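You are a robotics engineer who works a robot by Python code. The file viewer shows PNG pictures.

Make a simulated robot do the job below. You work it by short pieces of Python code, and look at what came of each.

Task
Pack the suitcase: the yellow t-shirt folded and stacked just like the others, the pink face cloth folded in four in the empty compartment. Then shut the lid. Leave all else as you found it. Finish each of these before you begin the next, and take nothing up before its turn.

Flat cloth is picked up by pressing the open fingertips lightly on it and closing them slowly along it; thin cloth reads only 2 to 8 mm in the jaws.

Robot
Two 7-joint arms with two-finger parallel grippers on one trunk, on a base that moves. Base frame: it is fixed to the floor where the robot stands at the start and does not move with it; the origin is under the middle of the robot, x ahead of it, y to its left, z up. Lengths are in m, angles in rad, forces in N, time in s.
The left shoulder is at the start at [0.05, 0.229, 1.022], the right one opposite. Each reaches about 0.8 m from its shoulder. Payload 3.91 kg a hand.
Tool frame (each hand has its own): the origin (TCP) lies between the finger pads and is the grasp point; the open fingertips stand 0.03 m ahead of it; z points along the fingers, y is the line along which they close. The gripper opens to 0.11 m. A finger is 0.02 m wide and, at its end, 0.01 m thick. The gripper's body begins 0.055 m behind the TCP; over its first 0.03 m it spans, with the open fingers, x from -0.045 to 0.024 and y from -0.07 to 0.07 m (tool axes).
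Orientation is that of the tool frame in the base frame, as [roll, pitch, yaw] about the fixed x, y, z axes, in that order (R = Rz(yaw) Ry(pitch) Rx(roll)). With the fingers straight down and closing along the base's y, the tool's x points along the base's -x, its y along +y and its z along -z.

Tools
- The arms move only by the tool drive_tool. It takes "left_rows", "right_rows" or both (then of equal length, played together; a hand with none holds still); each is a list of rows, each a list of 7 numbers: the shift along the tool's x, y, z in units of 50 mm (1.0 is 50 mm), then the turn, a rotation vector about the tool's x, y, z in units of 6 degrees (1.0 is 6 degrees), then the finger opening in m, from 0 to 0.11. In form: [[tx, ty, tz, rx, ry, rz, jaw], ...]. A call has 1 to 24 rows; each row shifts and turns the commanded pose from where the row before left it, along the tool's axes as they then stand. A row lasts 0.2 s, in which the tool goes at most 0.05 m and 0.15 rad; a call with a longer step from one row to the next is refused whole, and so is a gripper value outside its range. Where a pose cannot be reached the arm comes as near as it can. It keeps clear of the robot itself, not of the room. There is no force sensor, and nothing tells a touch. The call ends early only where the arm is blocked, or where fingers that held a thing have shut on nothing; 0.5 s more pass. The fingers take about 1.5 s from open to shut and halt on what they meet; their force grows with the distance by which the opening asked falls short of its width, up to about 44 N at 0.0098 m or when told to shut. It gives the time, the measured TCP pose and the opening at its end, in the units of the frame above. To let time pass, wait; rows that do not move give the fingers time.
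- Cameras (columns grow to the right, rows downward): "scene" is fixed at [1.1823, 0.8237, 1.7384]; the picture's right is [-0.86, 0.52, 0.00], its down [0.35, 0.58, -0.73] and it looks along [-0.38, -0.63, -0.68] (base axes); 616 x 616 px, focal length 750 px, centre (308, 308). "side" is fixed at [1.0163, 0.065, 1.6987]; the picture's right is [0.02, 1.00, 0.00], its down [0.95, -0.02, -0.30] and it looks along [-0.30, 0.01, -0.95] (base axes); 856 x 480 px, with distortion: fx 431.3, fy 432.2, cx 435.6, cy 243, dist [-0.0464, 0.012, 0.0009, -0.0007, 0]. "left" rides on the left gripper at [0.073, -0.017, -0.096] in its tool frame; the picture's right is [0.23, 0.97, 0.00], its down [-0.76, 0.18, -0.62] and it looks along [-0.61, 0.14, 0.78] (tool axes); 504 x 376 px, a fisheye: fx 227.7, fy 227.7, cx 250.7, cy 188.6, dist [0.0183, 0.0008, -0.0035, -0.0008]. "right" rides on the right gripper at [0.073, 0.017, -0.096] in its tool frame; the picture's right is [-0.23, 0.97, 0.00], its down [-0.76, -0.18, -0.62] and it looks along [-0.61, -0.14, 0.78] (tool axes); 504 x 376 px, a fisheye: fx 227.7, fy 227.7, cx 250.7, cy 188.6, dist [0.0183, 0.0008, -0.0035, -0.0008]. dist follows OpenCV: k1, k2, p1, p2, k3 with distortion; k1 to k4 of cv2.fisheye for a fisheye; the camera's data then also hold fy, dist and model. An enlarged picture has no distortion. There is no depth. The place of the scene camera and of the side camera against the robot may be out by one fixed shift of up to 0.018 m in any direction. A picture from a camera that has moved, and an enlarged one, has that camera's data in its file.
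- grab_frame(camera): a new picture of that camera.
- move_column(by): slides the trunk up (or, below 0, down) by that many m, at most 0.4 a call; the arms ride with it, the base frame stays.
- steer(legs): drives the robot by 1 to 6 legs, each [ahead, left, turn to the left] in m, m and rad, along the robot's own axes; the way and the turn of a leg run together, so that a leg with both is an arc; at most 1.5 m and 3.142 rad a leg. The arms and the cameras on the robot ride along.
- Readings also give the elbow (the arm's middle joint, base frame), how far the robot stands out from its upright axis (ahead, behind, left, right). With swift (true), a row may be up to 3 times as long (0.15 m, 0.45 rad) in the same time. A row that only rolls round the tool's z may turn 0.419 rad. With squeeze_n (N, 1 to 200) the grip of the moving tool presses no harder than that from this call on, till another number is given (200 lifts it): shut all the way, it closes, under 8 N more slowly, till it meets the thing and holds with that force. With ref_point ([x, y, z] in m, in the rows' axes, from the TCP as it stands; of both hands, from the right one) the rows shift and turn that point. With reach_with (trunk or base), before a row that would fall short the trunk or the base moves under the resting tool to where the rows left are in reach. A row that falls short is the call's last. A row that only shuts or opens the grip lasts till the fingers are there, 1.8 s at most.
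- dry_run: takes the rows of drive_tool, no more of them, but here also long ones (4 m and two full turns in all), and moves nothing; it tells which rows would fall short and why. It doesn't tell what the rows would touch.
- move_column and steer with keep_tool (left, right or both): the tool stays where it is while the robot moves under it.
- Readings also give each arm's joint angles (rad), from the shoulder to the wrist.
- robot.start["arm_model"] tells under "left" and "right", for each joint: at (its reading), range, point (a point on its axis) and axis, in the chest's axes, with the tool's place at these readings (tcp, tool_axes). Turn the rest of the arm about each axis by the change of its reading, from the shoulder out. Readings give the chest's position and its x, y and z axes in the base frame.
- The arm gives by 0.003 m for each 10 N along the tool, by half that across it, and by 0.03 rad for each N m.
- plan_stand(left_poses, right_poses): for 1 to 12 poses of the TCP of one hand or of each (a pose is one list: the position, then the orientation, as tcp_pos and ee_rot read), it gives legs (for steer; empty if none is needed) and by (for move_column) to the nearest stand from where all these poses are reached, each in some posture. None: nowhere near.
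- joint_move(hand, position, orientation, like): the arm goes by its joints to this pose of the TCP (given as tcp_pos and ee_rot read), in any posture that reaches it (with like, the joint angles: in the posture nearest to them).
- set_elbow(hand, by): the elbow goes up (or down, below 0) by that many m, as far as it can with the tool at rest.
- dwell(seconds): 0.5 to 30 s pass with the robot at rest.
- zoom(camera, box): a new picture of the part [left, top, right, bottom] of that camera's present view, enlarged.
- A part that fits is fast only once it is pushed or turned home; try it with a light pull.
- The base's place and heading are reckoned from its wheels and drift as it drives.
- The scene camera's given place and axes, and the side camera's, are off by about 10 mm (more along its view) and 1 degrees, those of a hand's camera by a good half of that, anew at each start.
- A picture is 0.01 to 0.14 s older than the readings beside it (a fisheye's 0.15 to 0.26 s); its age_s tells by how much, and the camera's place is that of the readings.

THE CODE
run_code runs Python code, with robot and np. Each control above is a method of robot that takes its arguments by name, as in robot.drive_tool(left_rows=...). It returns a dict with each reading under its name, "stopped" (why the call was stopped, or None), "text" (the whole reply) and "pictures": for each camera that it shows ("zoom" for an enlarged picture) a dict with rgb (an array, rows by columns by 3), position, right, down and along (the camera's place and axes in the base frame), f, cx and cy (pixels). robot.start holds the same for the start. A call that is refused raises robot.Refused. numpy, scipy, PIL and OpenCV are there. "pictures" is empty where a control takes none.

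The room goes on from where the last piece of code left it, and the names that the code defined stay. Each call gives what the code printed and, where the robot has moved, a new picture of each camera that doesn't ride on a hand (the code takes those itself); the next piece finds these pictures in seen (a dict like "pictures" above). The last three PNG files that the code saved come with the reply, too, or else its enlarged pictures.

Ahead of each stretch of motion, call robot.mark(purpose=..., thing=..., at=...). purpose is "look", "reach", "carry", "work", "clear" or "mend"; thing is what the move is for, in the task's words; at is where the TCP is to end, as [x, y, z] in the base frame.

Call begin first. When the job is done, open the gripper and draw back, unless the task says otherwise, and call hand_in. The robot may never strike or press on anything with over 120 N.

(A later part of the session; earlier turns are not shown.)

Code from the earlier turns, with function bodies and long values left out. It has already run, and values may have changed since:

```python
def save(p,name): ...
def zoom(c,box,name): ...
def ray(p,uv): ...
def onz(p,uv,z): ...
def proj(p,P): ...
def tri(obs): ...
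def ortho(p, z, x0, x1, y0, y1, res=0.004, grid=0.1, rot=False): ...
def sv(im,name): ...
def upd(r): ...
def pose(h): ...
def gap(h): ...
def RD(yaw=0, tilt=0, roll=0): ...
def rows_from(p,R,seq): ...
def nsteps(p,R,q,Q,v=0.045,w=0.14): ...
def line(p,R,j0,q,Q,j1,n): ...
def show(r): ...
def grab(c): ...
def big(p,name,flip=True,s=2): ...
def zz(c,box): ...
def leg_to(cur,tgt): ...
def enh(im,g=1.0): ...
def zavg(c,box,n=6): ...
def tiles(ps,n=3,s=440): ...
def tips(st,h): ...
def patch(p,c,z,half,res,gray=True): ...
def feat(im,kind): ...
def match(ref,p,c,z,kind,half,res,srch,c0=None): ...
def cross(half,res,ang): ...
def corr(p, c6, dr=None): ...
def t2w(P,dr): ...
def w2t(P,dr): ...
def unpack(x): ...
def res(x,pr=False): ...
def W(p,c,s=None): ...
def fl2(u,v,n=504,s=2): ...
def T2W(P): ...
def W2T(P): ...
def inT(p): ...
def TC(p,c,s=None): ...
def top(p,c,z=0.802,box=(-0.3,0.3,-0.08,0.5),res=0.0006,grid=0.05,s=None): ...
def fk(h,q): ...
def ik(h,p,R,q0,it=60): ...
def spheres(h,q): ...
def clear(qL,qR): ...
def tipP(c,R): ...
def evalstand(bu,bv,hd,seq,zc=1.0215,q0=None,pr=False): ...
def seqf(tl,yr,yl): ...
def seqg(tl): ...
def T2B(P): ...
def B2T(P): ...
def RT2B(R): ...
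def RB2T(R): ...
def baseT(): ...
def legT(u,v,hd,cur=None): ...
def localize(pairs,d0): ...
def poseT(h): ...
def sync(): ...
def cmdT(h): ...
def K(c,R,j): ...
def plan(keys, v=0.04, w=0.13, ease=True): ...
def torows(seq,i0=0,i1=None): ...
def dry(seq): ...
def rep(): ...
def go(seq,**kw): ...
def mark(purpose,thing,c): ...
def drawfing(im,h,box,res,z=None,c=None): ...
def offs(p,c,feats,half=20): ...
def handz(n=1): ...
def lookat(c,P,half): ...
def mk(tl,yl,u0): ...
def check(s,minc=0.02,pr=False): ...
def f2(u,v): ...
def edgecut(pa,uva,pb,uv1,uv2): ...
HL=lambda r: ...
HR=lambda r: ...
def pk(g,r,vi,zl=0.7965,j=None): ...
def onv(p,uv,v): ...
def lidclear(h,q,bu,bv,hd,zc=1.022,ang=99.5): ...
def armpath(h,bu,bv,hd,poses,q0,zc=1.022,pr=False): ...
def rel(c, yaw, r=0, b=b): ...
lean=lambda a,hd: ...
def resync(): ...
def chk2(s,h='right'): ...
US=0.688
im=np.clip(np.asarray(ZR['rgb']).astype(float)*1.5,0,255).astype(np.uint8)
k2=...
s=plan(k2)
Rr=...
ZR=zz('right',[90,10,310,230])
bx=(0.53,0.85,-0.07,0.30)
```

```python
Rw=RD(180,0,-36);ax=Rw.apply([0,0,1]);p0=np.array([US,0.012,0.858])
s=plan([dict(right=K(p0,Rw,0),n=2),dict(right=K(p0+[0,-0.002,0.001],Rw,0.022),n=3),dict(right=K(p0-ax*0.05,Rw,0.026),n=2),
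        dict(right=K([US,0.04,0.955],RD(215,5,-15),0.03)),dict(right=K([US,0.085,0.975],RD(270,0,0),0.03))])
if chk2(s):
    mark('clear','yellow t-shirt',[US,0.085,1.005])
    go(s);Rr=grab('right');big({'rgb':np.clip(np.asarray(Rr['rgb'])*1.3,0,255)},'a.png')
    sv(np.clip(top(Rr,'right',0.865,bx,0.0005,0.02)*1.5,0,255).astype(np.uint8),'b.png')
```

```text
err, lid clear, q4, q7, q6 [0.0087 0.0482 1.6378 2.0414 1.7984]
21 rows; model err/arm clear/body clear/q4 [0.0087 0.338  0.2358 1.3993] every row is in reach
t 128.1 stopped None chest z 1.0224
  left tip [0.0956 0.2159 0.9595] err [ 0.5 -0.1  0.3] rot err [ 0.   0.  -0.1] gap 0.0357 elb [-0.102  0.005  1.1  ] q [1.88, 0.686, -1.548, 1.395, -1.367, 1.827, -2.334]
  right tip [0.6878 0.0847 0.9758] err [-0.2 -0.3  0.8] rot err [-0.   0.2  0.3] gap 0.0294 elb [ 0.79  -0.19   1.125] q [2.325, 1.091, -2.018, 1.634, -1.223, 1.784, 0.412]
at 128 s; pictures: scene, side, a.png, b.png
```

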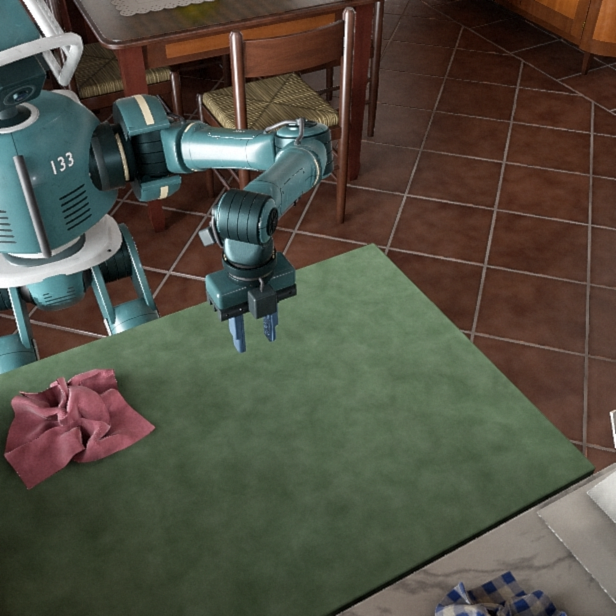

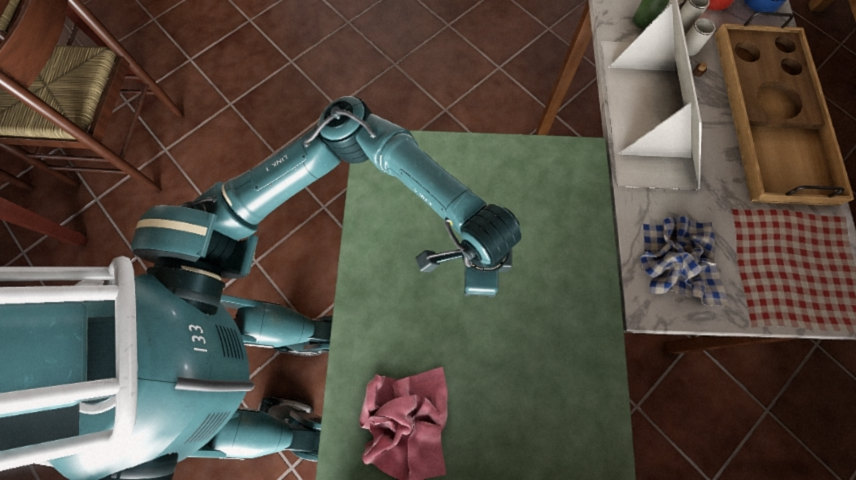

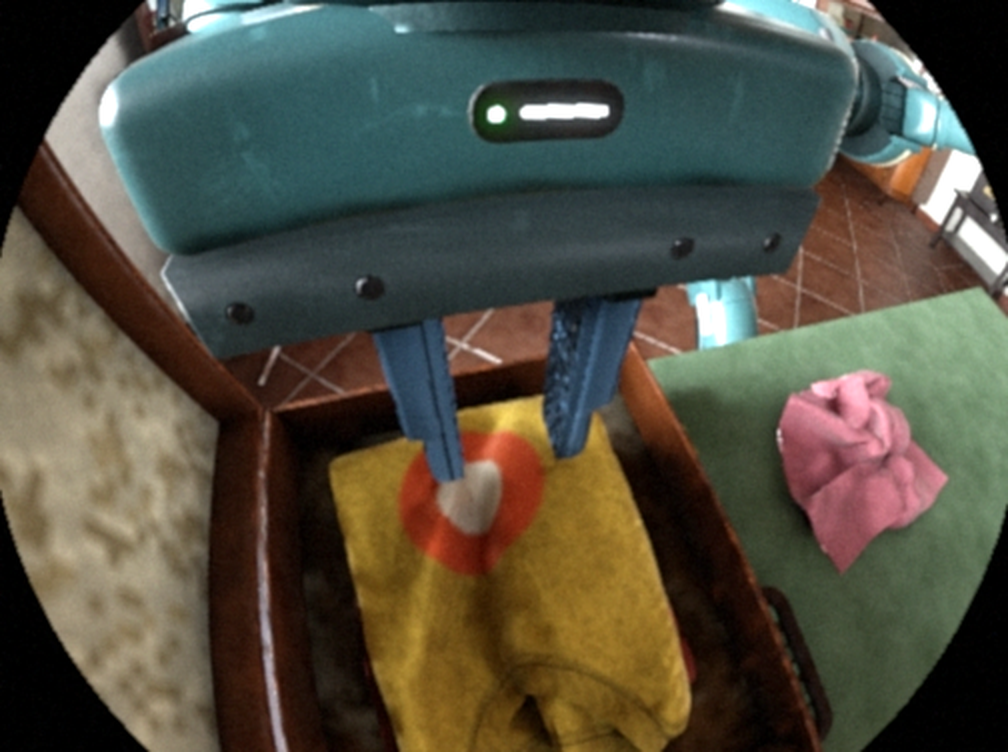

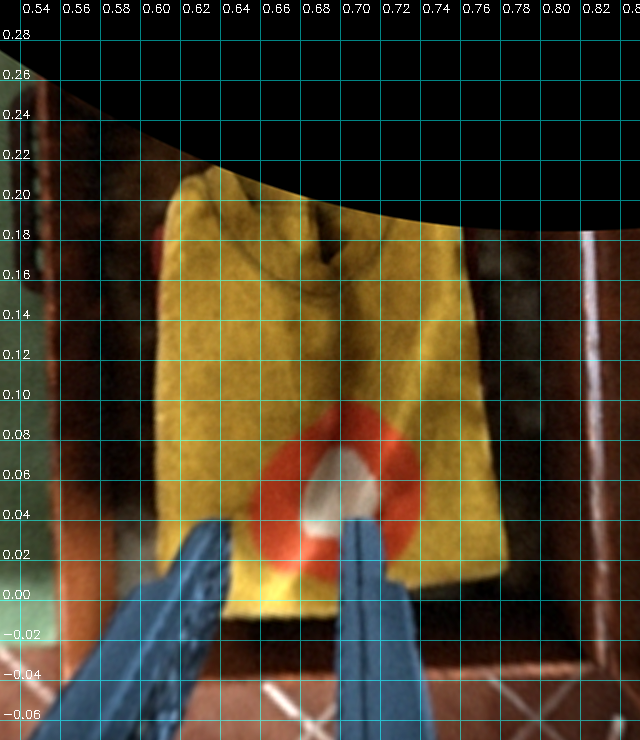

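```python
Za=zz('right',[130,0,360,200]);Ra=Rr
s=plan([dict(right=K([0.695,0.17,0.935],RD(270,0,0),0.012))])
if chk2(s):
    mark('work','yellow t-shirt',[0.695,0.17,0.885])
    go(s);Rb=grab('right');Zb=zz('right',[140,30,360,250])
    big({'rgb':np.clip(np.asarray(Za['rgb'])*1.4,0,255)},'a.png');big({'rgb':np.clip(np.asarray(Zb['rgb'])*1.4,0,255)},'b.png')
    sv(np.clip(top(Rb,'right',0.865,bx,0.0005,0.02)*1.5,0,255).astype(np.uint8),'c.png')
```

```text
err, lid clear, q4, q7, q6 [0.     0.0715 1.3068 0.3785 1.7285]
3 rows; model err/arm clear/body clear/q4 [0.     0.338  0.2927 1.3068] every row is in reach
t 129.1 stopped None chest z 1.0224
  left tip [0.0957 0.2157 0.9596] err [ 0.6 -0.3  0.4] rot err [ 0.   0.  -0.1] gap 0.0357 elb [-0.102  0.005  1.1  ] q [1.88, 0.686, -1.548, 1.395, -1.367, 1.827, -2.334]
  right tip [0.6949 0.1696 0.9351] err [-0.1 -0.4  0.1] rot err [-0.2  0.1  0.1] gap 0.0117 elb [ 0.755 -0.122  1.124] q [2.11, 0.878, -2.012, 1.292, -1.243, 1.656, 0.264]
at 129 s; pictures: scene, side, a.png, b.png, c.png
```

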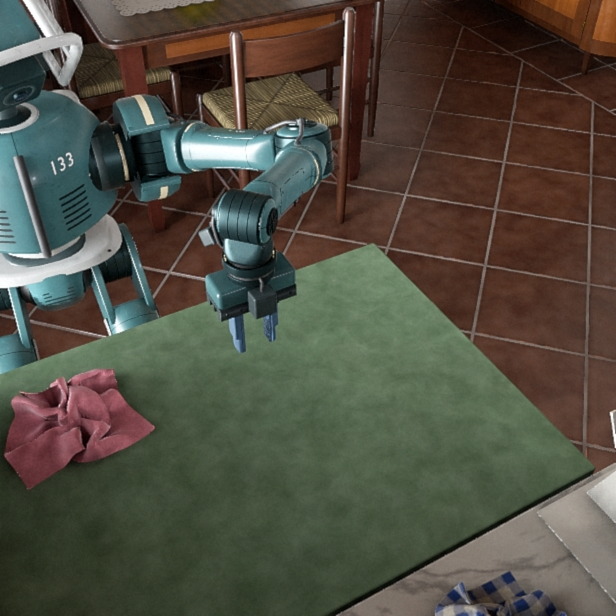

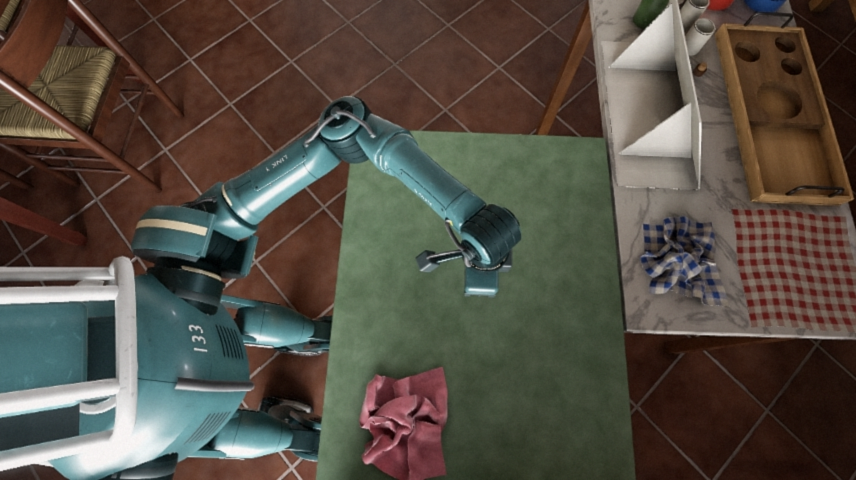

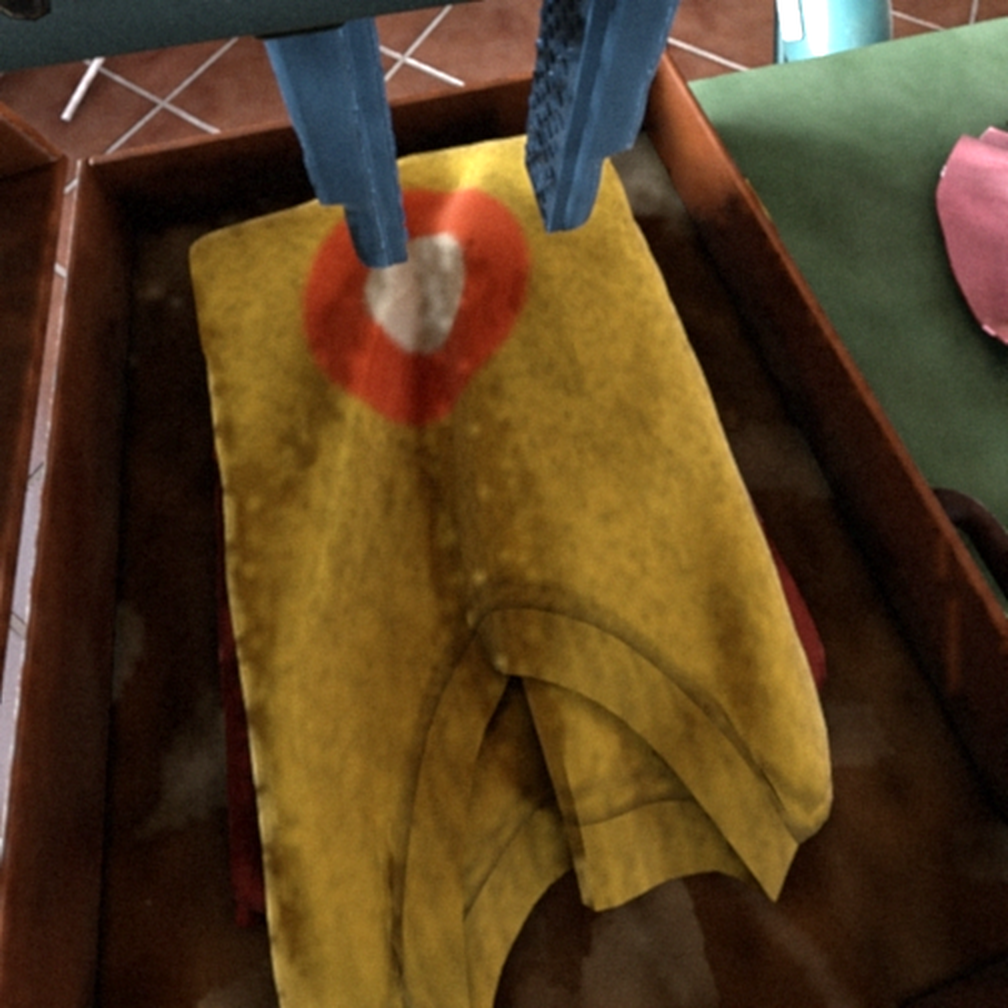

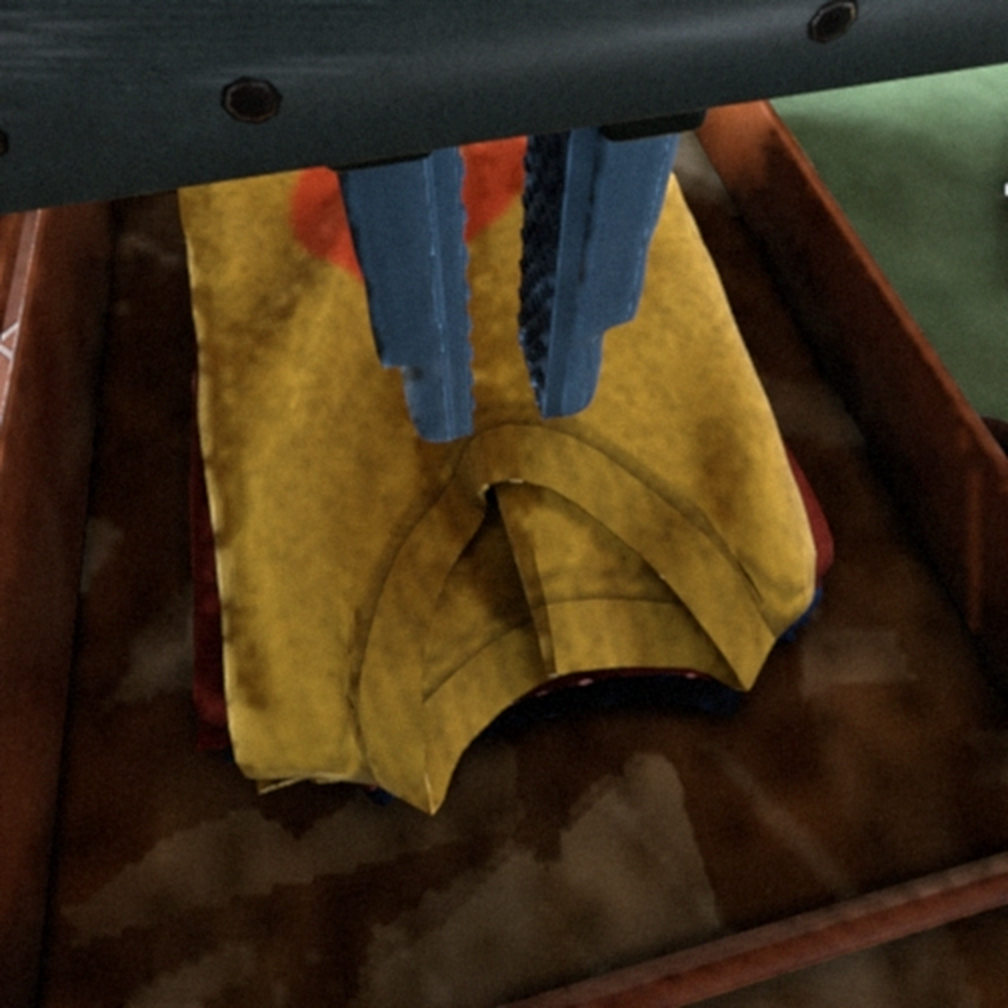

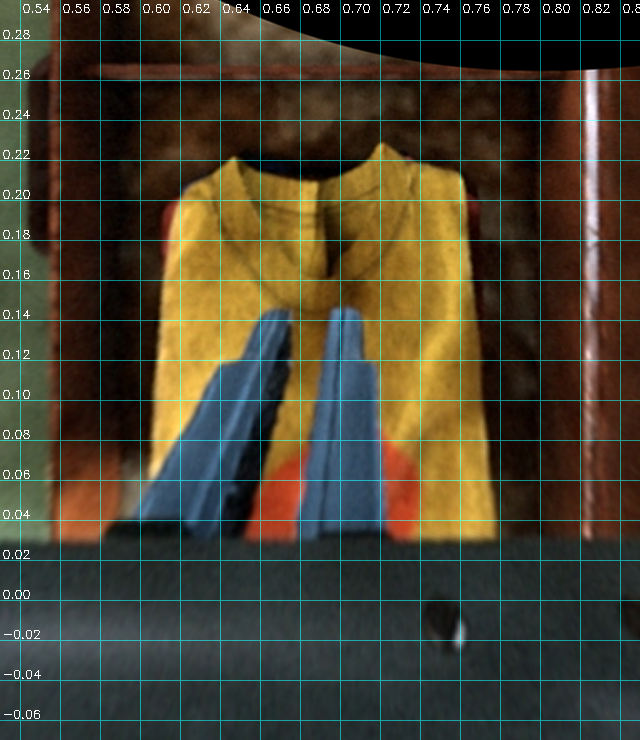

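```python
za,zb=TC(Za,'right'),TC(Zb,'right')
for k,a_,b_ in[('tip',(778,902),(748,690)),('V',(515,677),(493,484)),('pleat',(590,908),(550,675)),('band',(520,607),(520,424)),('ring',(307,300),(290,215))]: print(k,tri([(za,fl2(*a_)),(zb,fl2(*b_))]))
Rs=RD(270,0,0)
s=plan([dict(right=K([0.687,0.183,0.895],Rs,0.066),n=4),dict(right=K([0.687,0.183,0.856],Rs,0.066),v=0.012)])
if chk2(s):
    go(s);big({'rgb':np.clip(np.asarray(grab('right')['rgb'])*1.3,0,255)},'a.png')
```

```text
tip (array([0.6435, 0.221 , 0.8623]), [0.0026, 0.0026])
V (array([0.694 , 0.1675, 0.8815]), [0.001, 0.001])
pleat (array([0.6888, 0.2101, 0.874 ]), [0.0026, 0.0026])
band (array([0.6867, 0.1543, 0.8842]), [0.0016, 0.0016])
ring (array([0.7418, 0.0445, 0.8576]), [0.0001, 0.0001])
err, lid clear, q4, q7, q6 [0.0002 0.061  1.306  0.303  1.6302]
8 rows; model err/arm clear/body clear/q4 [0.0002 0.338  0.2927 1.306 ] every row is in reach
t 131.0 stopped None chest z 1.0223
  left tip [0.0955 0.2155 0.9598] err [ 0.4 -0.4  0.6] rot err [ 0.   0.  -0.1] gap 0.0357 elb [-0.102  0.005  1.1  ] q [1.88, 0.686, -1.548, 1.395, -1.367, 1.827, -2.334]
  right tip [0.6869 0.1823 0.8583] err [-0.1 -0.7  2.3] rot err [-0.1  0.3  0.1] gap 0.066 elb [ 0.756 -0.11   1.098] q [1.977, 0.873, -2.047, 1.323, -1.276, 1.485, 0.29]
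at 131 s; pictures: scene, side, a.png
```

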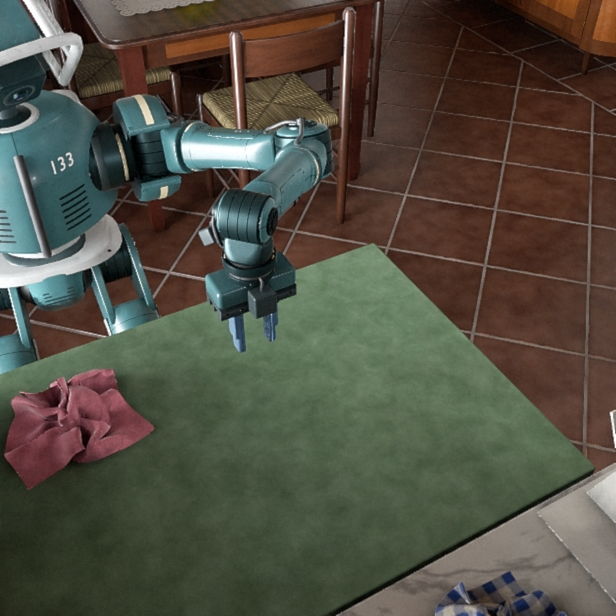

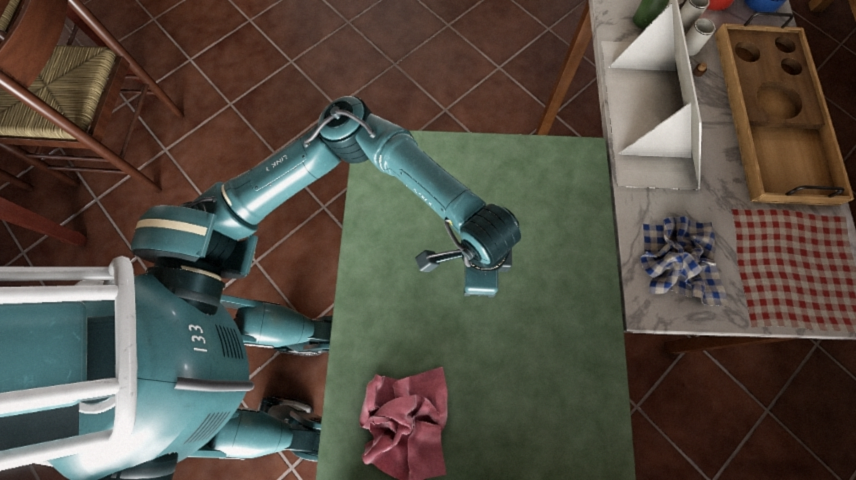

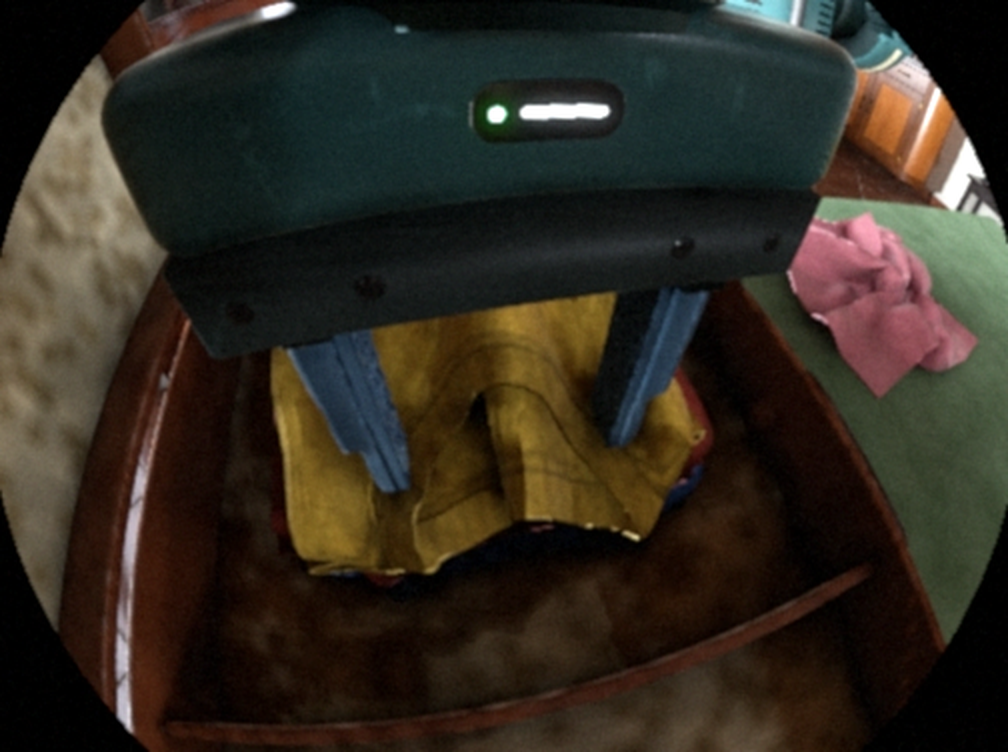

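```python
s=plan([dict(right=K([0.688,0.182,0.8565],Rs,0.098),n=7),dict(right=K([0.688,0.18,0.875],Rs,0.098),n=2),dict(right=K([0.688,0.13,0.95],Rs,0.098))])
if chk2(s):
    go(s);Rc=grab('right');Zc=zz('right',[130,0,370,220]);big({'rgb':np.clip(np.asarray(Zc['rgb'])*1.4,0,255)},'a.png')
    sv(np.clip(top(Rc,'right',0.865,bx,0.0005,0.02)*1.5,0,255).astype(np.uint8),'c.png')
```

```text
err, lid clear, q4, q7, q6 [0.0001 0.0611 1.3386 0.365  1.6989]
12 rows; model err/arm clear/body clear/q4 [0.0001 0.338  0.2927 1.3386] every row is in reach
t 134.6 stopped None chest z 1.0223
  left tip [0.0958 0.2158 0.9595] err [ 0.7 -0.1  0.3] rot err [-0.1  0.  -0.1] gap 0.0357 elb [-0.102  0.005  1.1  ] q [1.88, 0.686, -1.548, 1.395, -1.367, 1.829, -2.334]
  right tip [0.6877 0.1299 0.9501] err [-0.3 -0.1  0.1] rot err [-0.2 -0.2 -0. ] gap 0.0978 elb [ 0.774 -0.155  1.127] q [2.21, 0.981, -2.025, 1.484, -1.243, 1.696, 0.358]
at 135 s; pictures: scene, side, a.png, c.png
```

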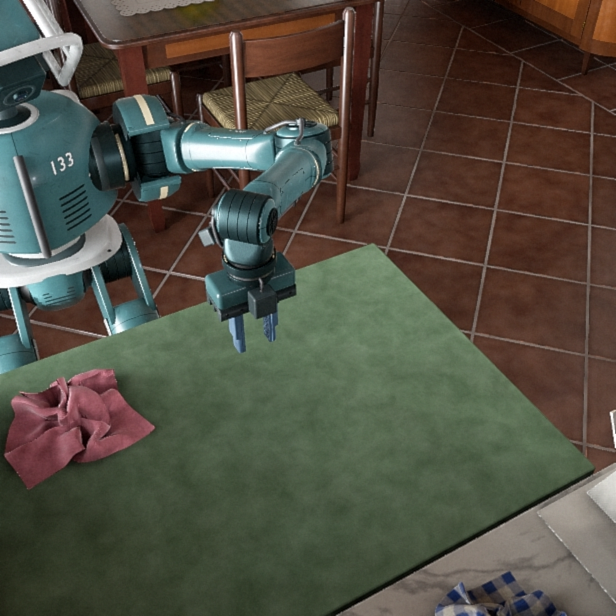

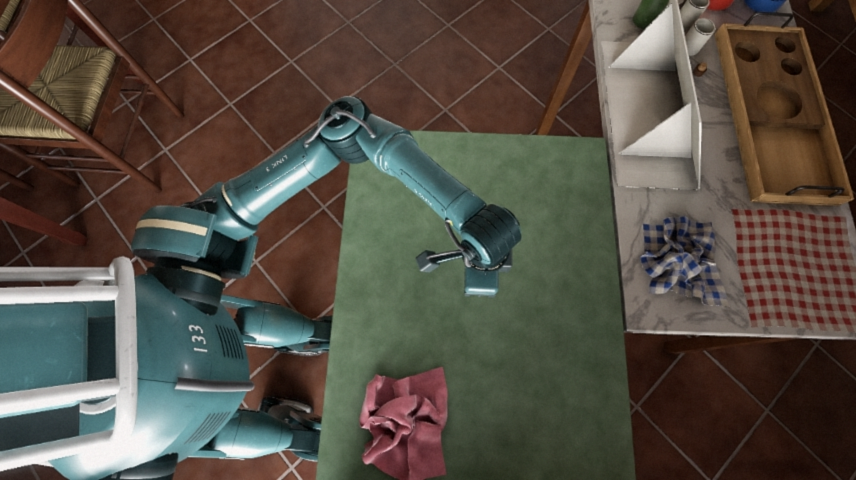

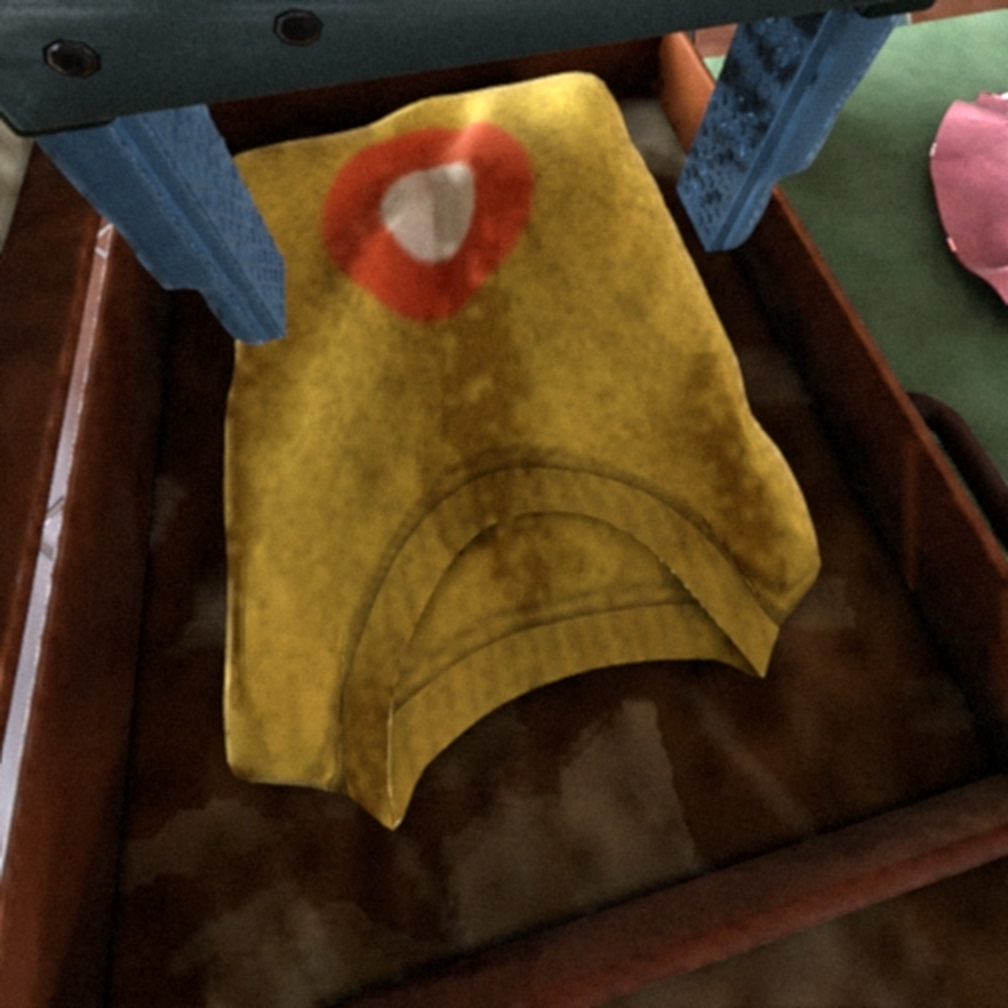

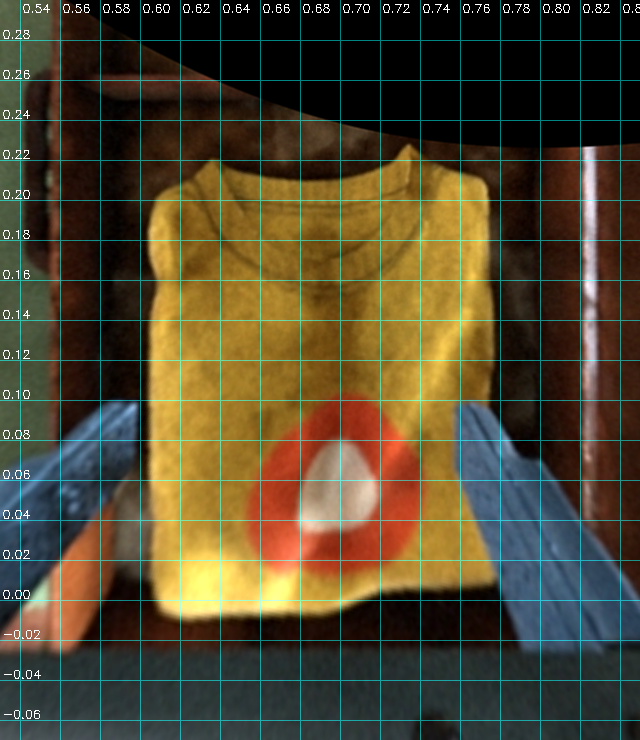

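```python
zc=TC(Zc,'right')
for k,a_,b_ in[('white bottom',(415,352),(437,262)),('ring bottom',(415,425),(432,321)),('ring top',(455,188),(472,124)),('white corner',(458,234),(470,162)),('ring left',(305,300),(323,220)),('ring right',(530,270),(534,175))]: print(k,tri([(za,fl2(*a_)),(zc,fl2(*b_))]))
big({'rgb':np.clip(np.asarray(grab('left')['rgb'])*1.2,0,255)},'a.png')
ZP=zz('side',[345,355,465,480]);save(ZP,'b.png');ZQ=zz('scene',[0,345,170,515]);save(ZQ,'c.png')
```

```text
white bottom (array([0.7022, 0.0692, 0.8469]), [0.0023, 0.0023])
ring bottom (array([0.7073, 0.0945, 0.8466]), [0.0014, 0.0014])
ring top (array([0.6747, 0.0088, 0.8598]), [0.0019, 0.0019])
white corner (array([0.6787, 0.0295, 0.8584]), [0.0009, 0.0009])
ring left (array([0.7437, 0.0418, 0.8521]), [0.0004, 0.0004])
ring right (array([0.6596, 0.0633, 0.8868]), [0.0011, 0.0011])
at 135 s; pictures: a.png, b.png, c.png
```

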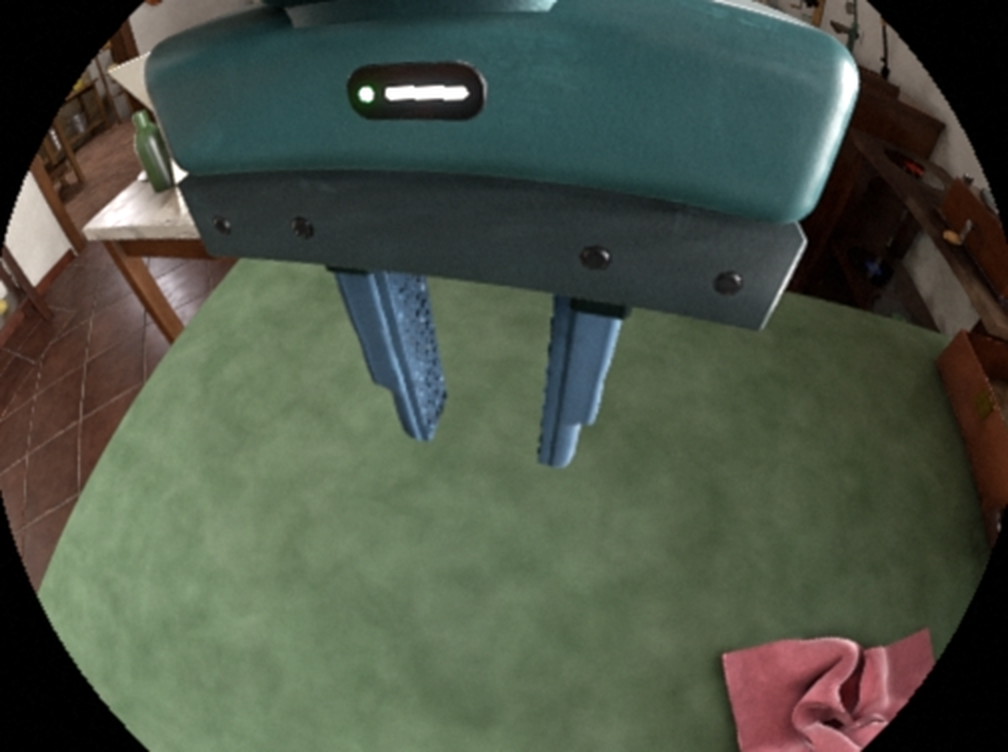

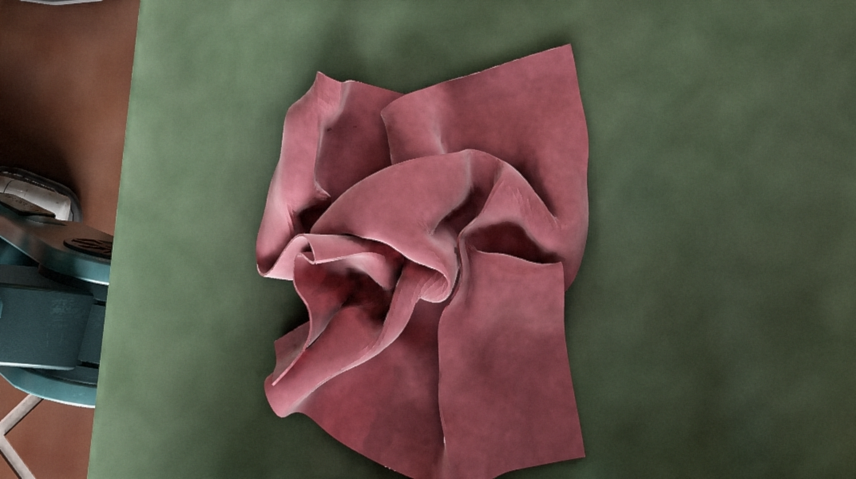

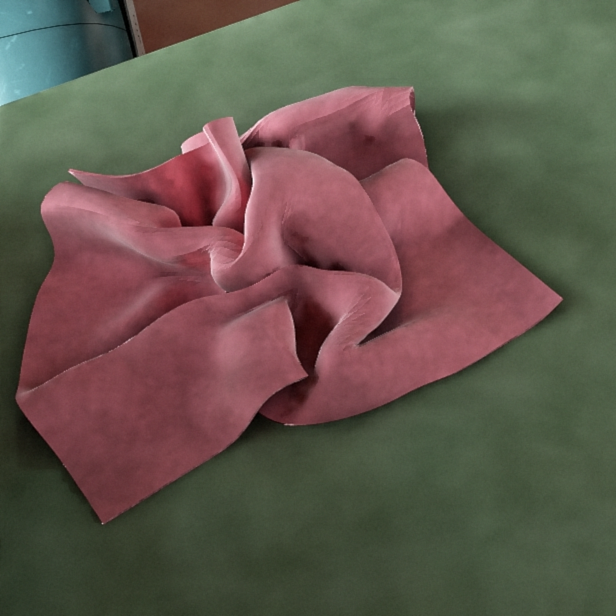

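```python
zp,zq=TC(ZP,'side'),TC(ZQ,'scene')
for k,a_,b_ in[('A',(571,44),(563,298)),('B',(585,458),(102,524)),('B flap bend',(563,263),(306,376)),('C',(318,71),(413,87)),('D',(274,386),(69,170)),('A edge bend',(381,110),(412,160)),('B side bend',(445,476),(18,397)),('A far edge',(566,290),(262,412))]: print(k,tri([(zp,a_),(zq,b_)]))
sv(top(ZP,'side',0.803,(0.22,0.5,-0.03,0.22),0.0003,0.02),'a.png')
```

```text
A (array([0.2445, 0.1666, 0.806 ]), [0.0007, 0.0007])
B (array([0.44  , 0.1805, 0.8003]), [0.0009, 0.0009])
B flap bend (array([0.3503, 0.1661, 0.8204]), [0.0005, 0.0005])
C (array([0.2638, 0.0366, 0.821 ]), [0.0006, 0.0006])
D (array([0.408 , 0.03  , 0.8389]), [0.0009, 0.0009])
A edge bend (array([0.2791, 0.0701, 0.8137]), [0.0031, 0.0031])
B side bend (array([0.4519, 0.112 , 0.8087]), [0.002, 0.002])
A far edge (array([0.367 , 0.1677, 0.8107]), [0.003, 0.003])
at 135 s; pictures: a.png
```

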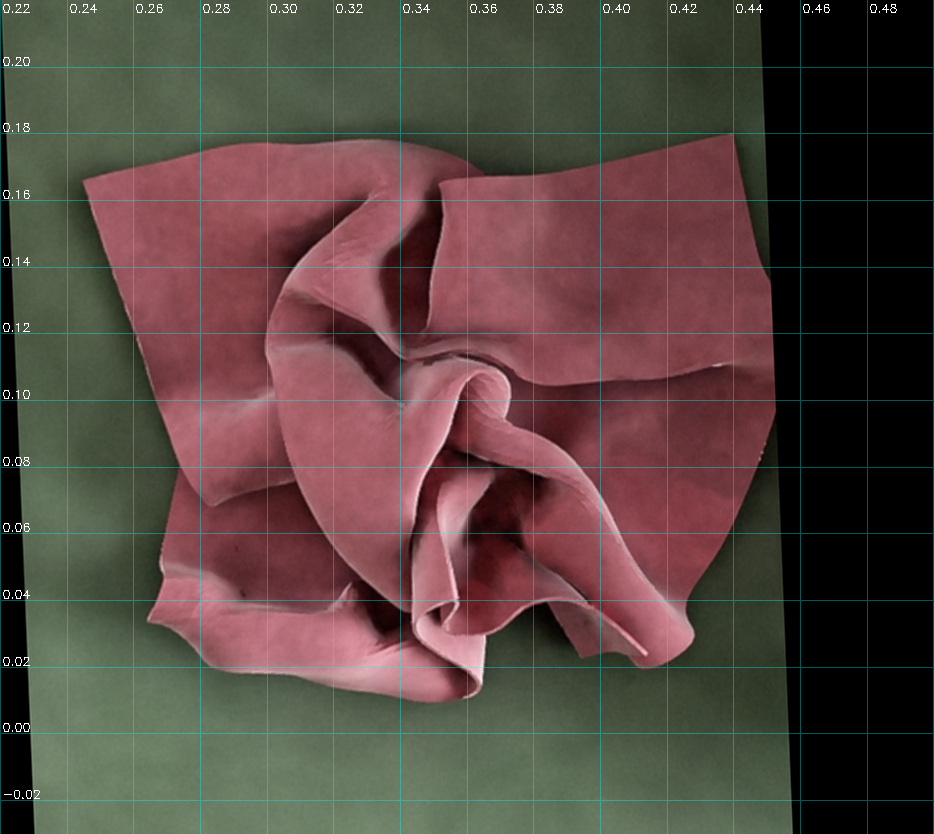

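```python
PL=lambda r,t=-15:RD(180,t,-r);PR=lambda r,t=-15:RD(0,t,r)
s=plan([dict(left=K([0.18,0.19,0.93],RD(135,-7,0),0.03),right=K([0.54,0.15,0.945],RD(315,-7,0),0.06)),dict(left=K([0.271,0.162,0.855],PL(-2),0.03),right=K([0.419,0.168,0.855],PR(-2),0.03))])
if chk2(s):
    mark('reach','pink face cloth',[0.426,0.168,0.83])
    go(s)
    bx=(0.2,0.5,0.06,0.24);a=drawfing(top(grab('left'),'left',0.802,bx,0.0004,0.02),'left',bx,0.0004);b=drawfing(top(grab('right'),'right',0.802,bx,0.0004,0.02),'right',bx,0.0004)
    sv(np.vstack([a,b]),'a.png');sv(handz(),'b.png')
```

```text
err, lid clear, q4, q7, q6 [0.     0.076  1.5319 0.7581 1.6685]
14 rows; model err/arm clear/body clear/q4 [0.     0.0302 0.2495 1.4065] every row is in reach
t 137.9 stopped None chest z 1.0218
  left tip [0.2715 0.1616 0.8556] err [ 0.5 -0.4  0.6] rot err [ 0.  -0.   0.1] gap 0.0297 elb [-0.055  0.037  1.066] q [1.733, 0.518, -1.646, 1.618, -1.295, 1.34, -0.408]
  right tip [0.4183 0.1676 0.855 ] err [-0.7 -0.4 -0. ] rot err [-0.2  0.2  0. ] gap 0.0297 elb [ 0.686 -0.038  1.083] q [1.813, 0.571, -1.782, 1.527, -1.154, 1.335, -0.764]
at 138 s; pictures: scene, side, a.png, b.png
```

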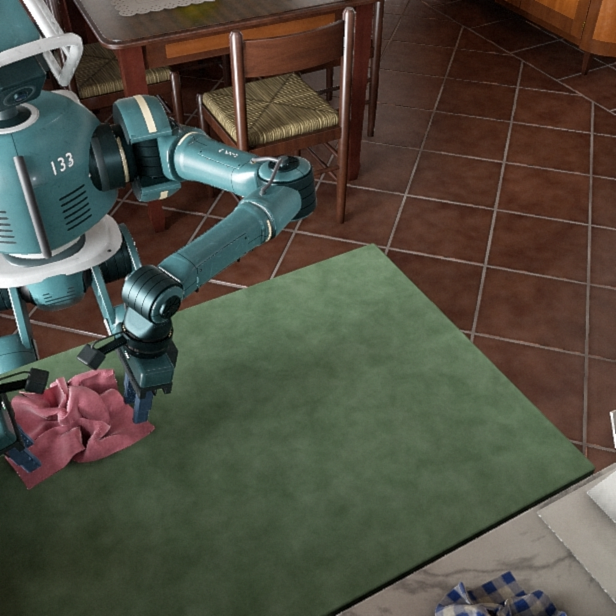

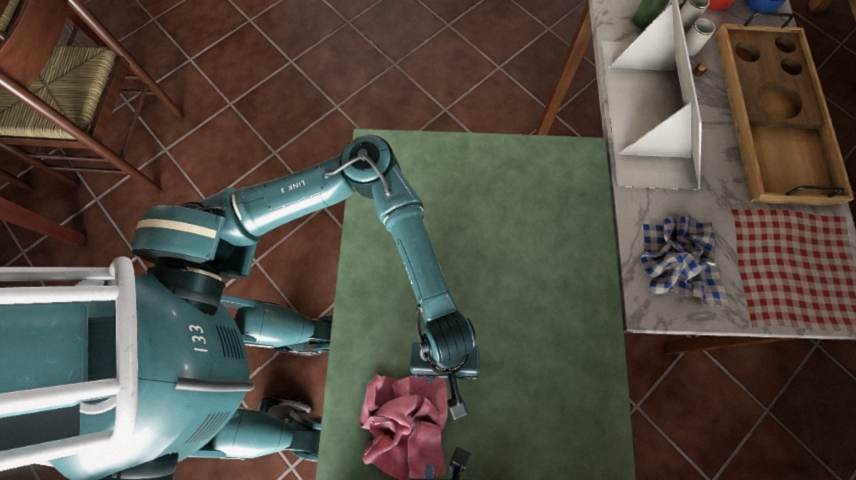

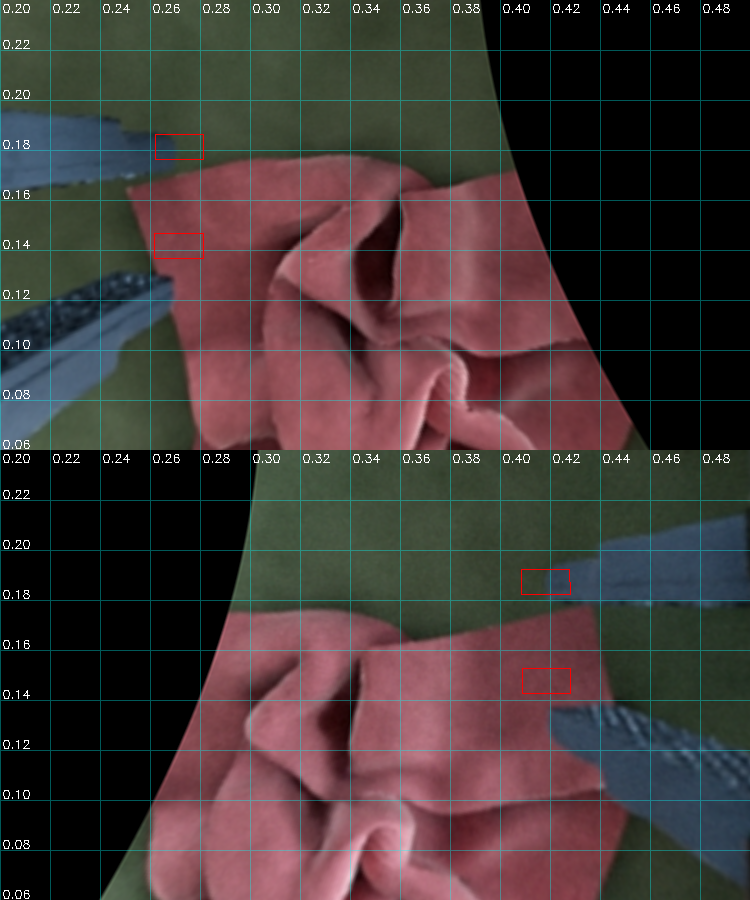

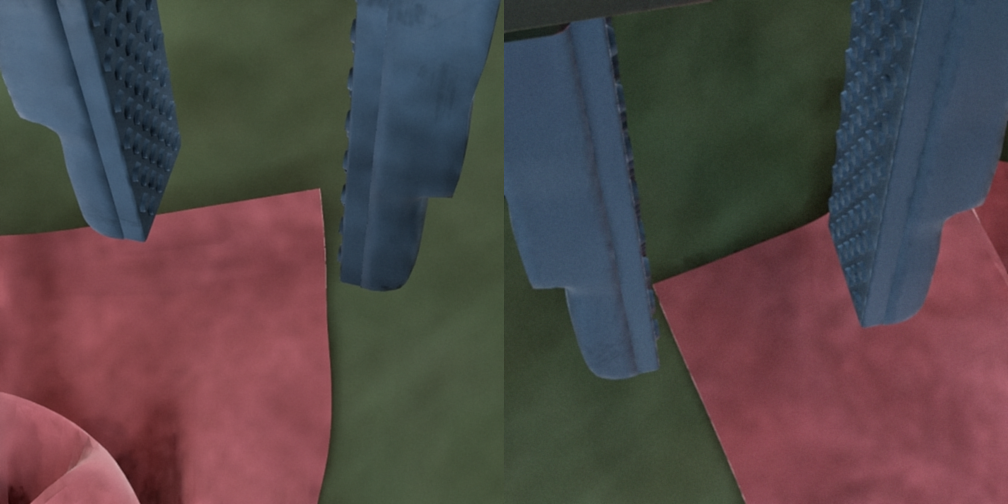

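```python
pL=np.array([0.280,0.162,0.8]);pR=np.array([0.421,0.168,0.8008]);TL=-18
s=plan([dict(left=K(pL+[0,0,0.016],PL(-2,TL),0.03),right=K(pR+[0,0,0.016],PR(-2,TL),0.03),n=2),dict(left=K(pL,PL(-2,TL),0.03),right=K(pR,PR(-2,TL),0.03),n=3),
        dict(left=K(pL+[0,-0.009,0],PL(-2,TL),0.0),right=K(pR+[0,-0.009,0],PR(-2,TL),0.0),n=7),dict(left=K(pL+[0,-0.009,0.001],PL(-2,TL),0.0),right=K(pR+[0,-0.009,0.001],PR(-2,TL),0.0),n=2)])
if chk2(s):
    go(s);sv(handz(),'a.png');save(zz('scene',[0,345,190,535]),'b.png')
```

```text
err, lid clear, q4, q7, q6 [0.     0.0923 1.5463 0.8005 1.2852]
14 rows; model err/arm clear/body clear/q4 [0.     0.0342 0.2403 1.5463] every row is in reach
t 140.9 stopped None chest z 1.0216
  left tip [0.2808 0.1531 0.8046] err [0.8 0.1 3.6] rot err [0.4 0.  0.2] gap 0.003 elb [-0.06   0.037  1.036] q [1.63, 0.538, -1.676, 1.674, -1.384, 1.21, -0.389]
  right tip [0.4198 0.1594 0.806 ] err [-1.2  0.4  4.2] rot err [ 0.5  0.1 -0.1] gap 0.0 elb [ 0.7   -0.043  1.059] q [1.731, 0.623, -1.82, 1.593, -1.199, 1.199, -0.782]
at 141 s; pictures: scene, side, a.png, b.png
```

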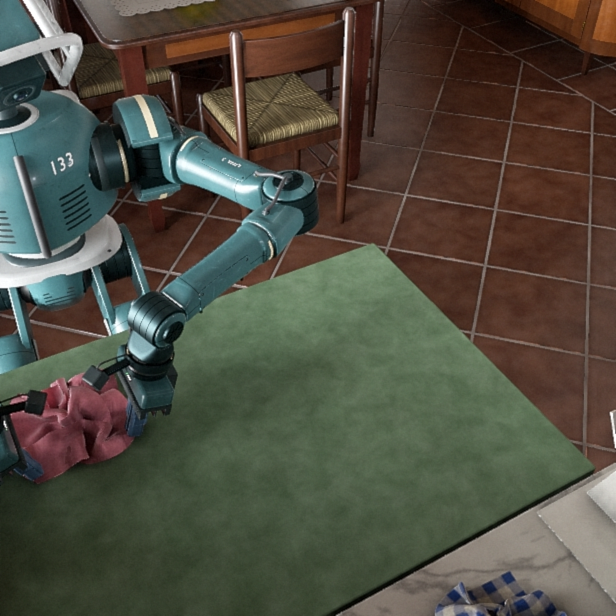

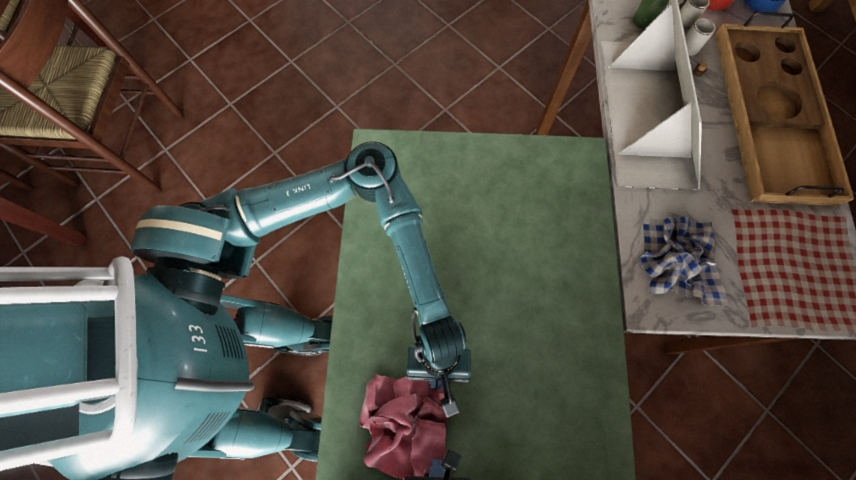

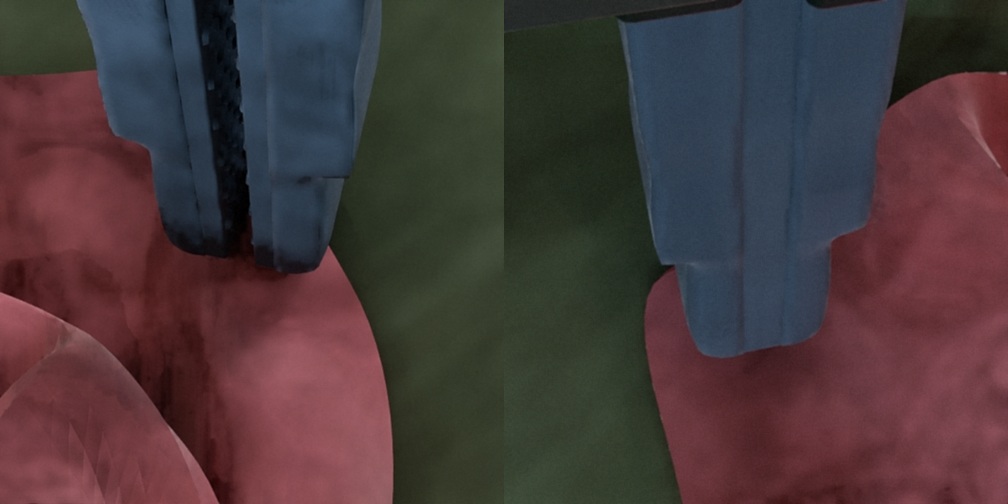

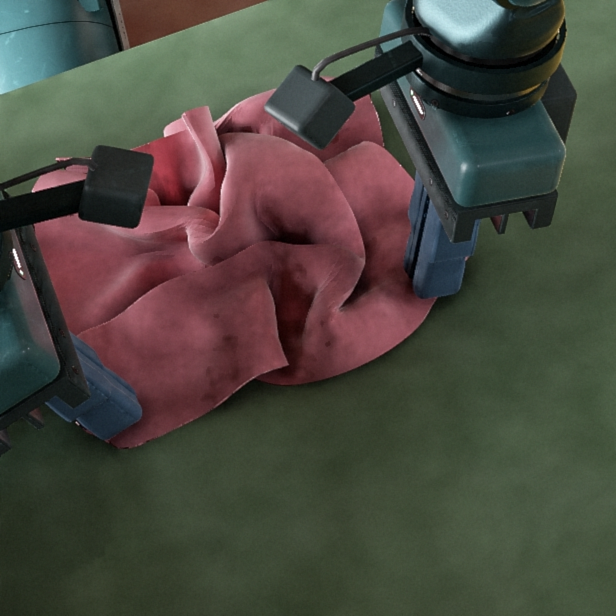

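```python
s=plan([dict(left=K([0.277,0.155,0.818],PL(-2,TL),0),right=K([0.422,0.16,0.819],PR(-2,TL),0),n=2),dict(left=K([0.268,0.158,0.85],PL(-2,TL),0),right=K([0.424,0.16,0.85],PR(-2,TL),0),n=2)])
mark('work','pink face cloth',[0.43,0.16,0.88])
go(s);sv(handz(),'a.png');save(zz('scene',[0,330,200,530]),'b.png')
```

```text
t 142.3 stopped None chest z 1.0215
  left tip [0.2685 0.1575 0.851 ] err [ 0.5 -0.5  1. ] rot err [0.2 0.2 0.2] gap 0.0018 elb [-0.068  0.032  1.059] q [1.716, 0.565, -1.642, 1.665, -1.297, 1.293, -0.415]
  right tip [0.4231 0.1594 0.8509] err [-0.9 -0.6  0.9] rot err [ 0.1 -0.1 -0. ] gap 0.0 elb [ 0.701 -0.047  1.077] q [1.799, 0.63, -1.773, 1.581, -1.147, 1.295, -0.775]
at 142 s; pictures: scene, side, a.png, b.png
```

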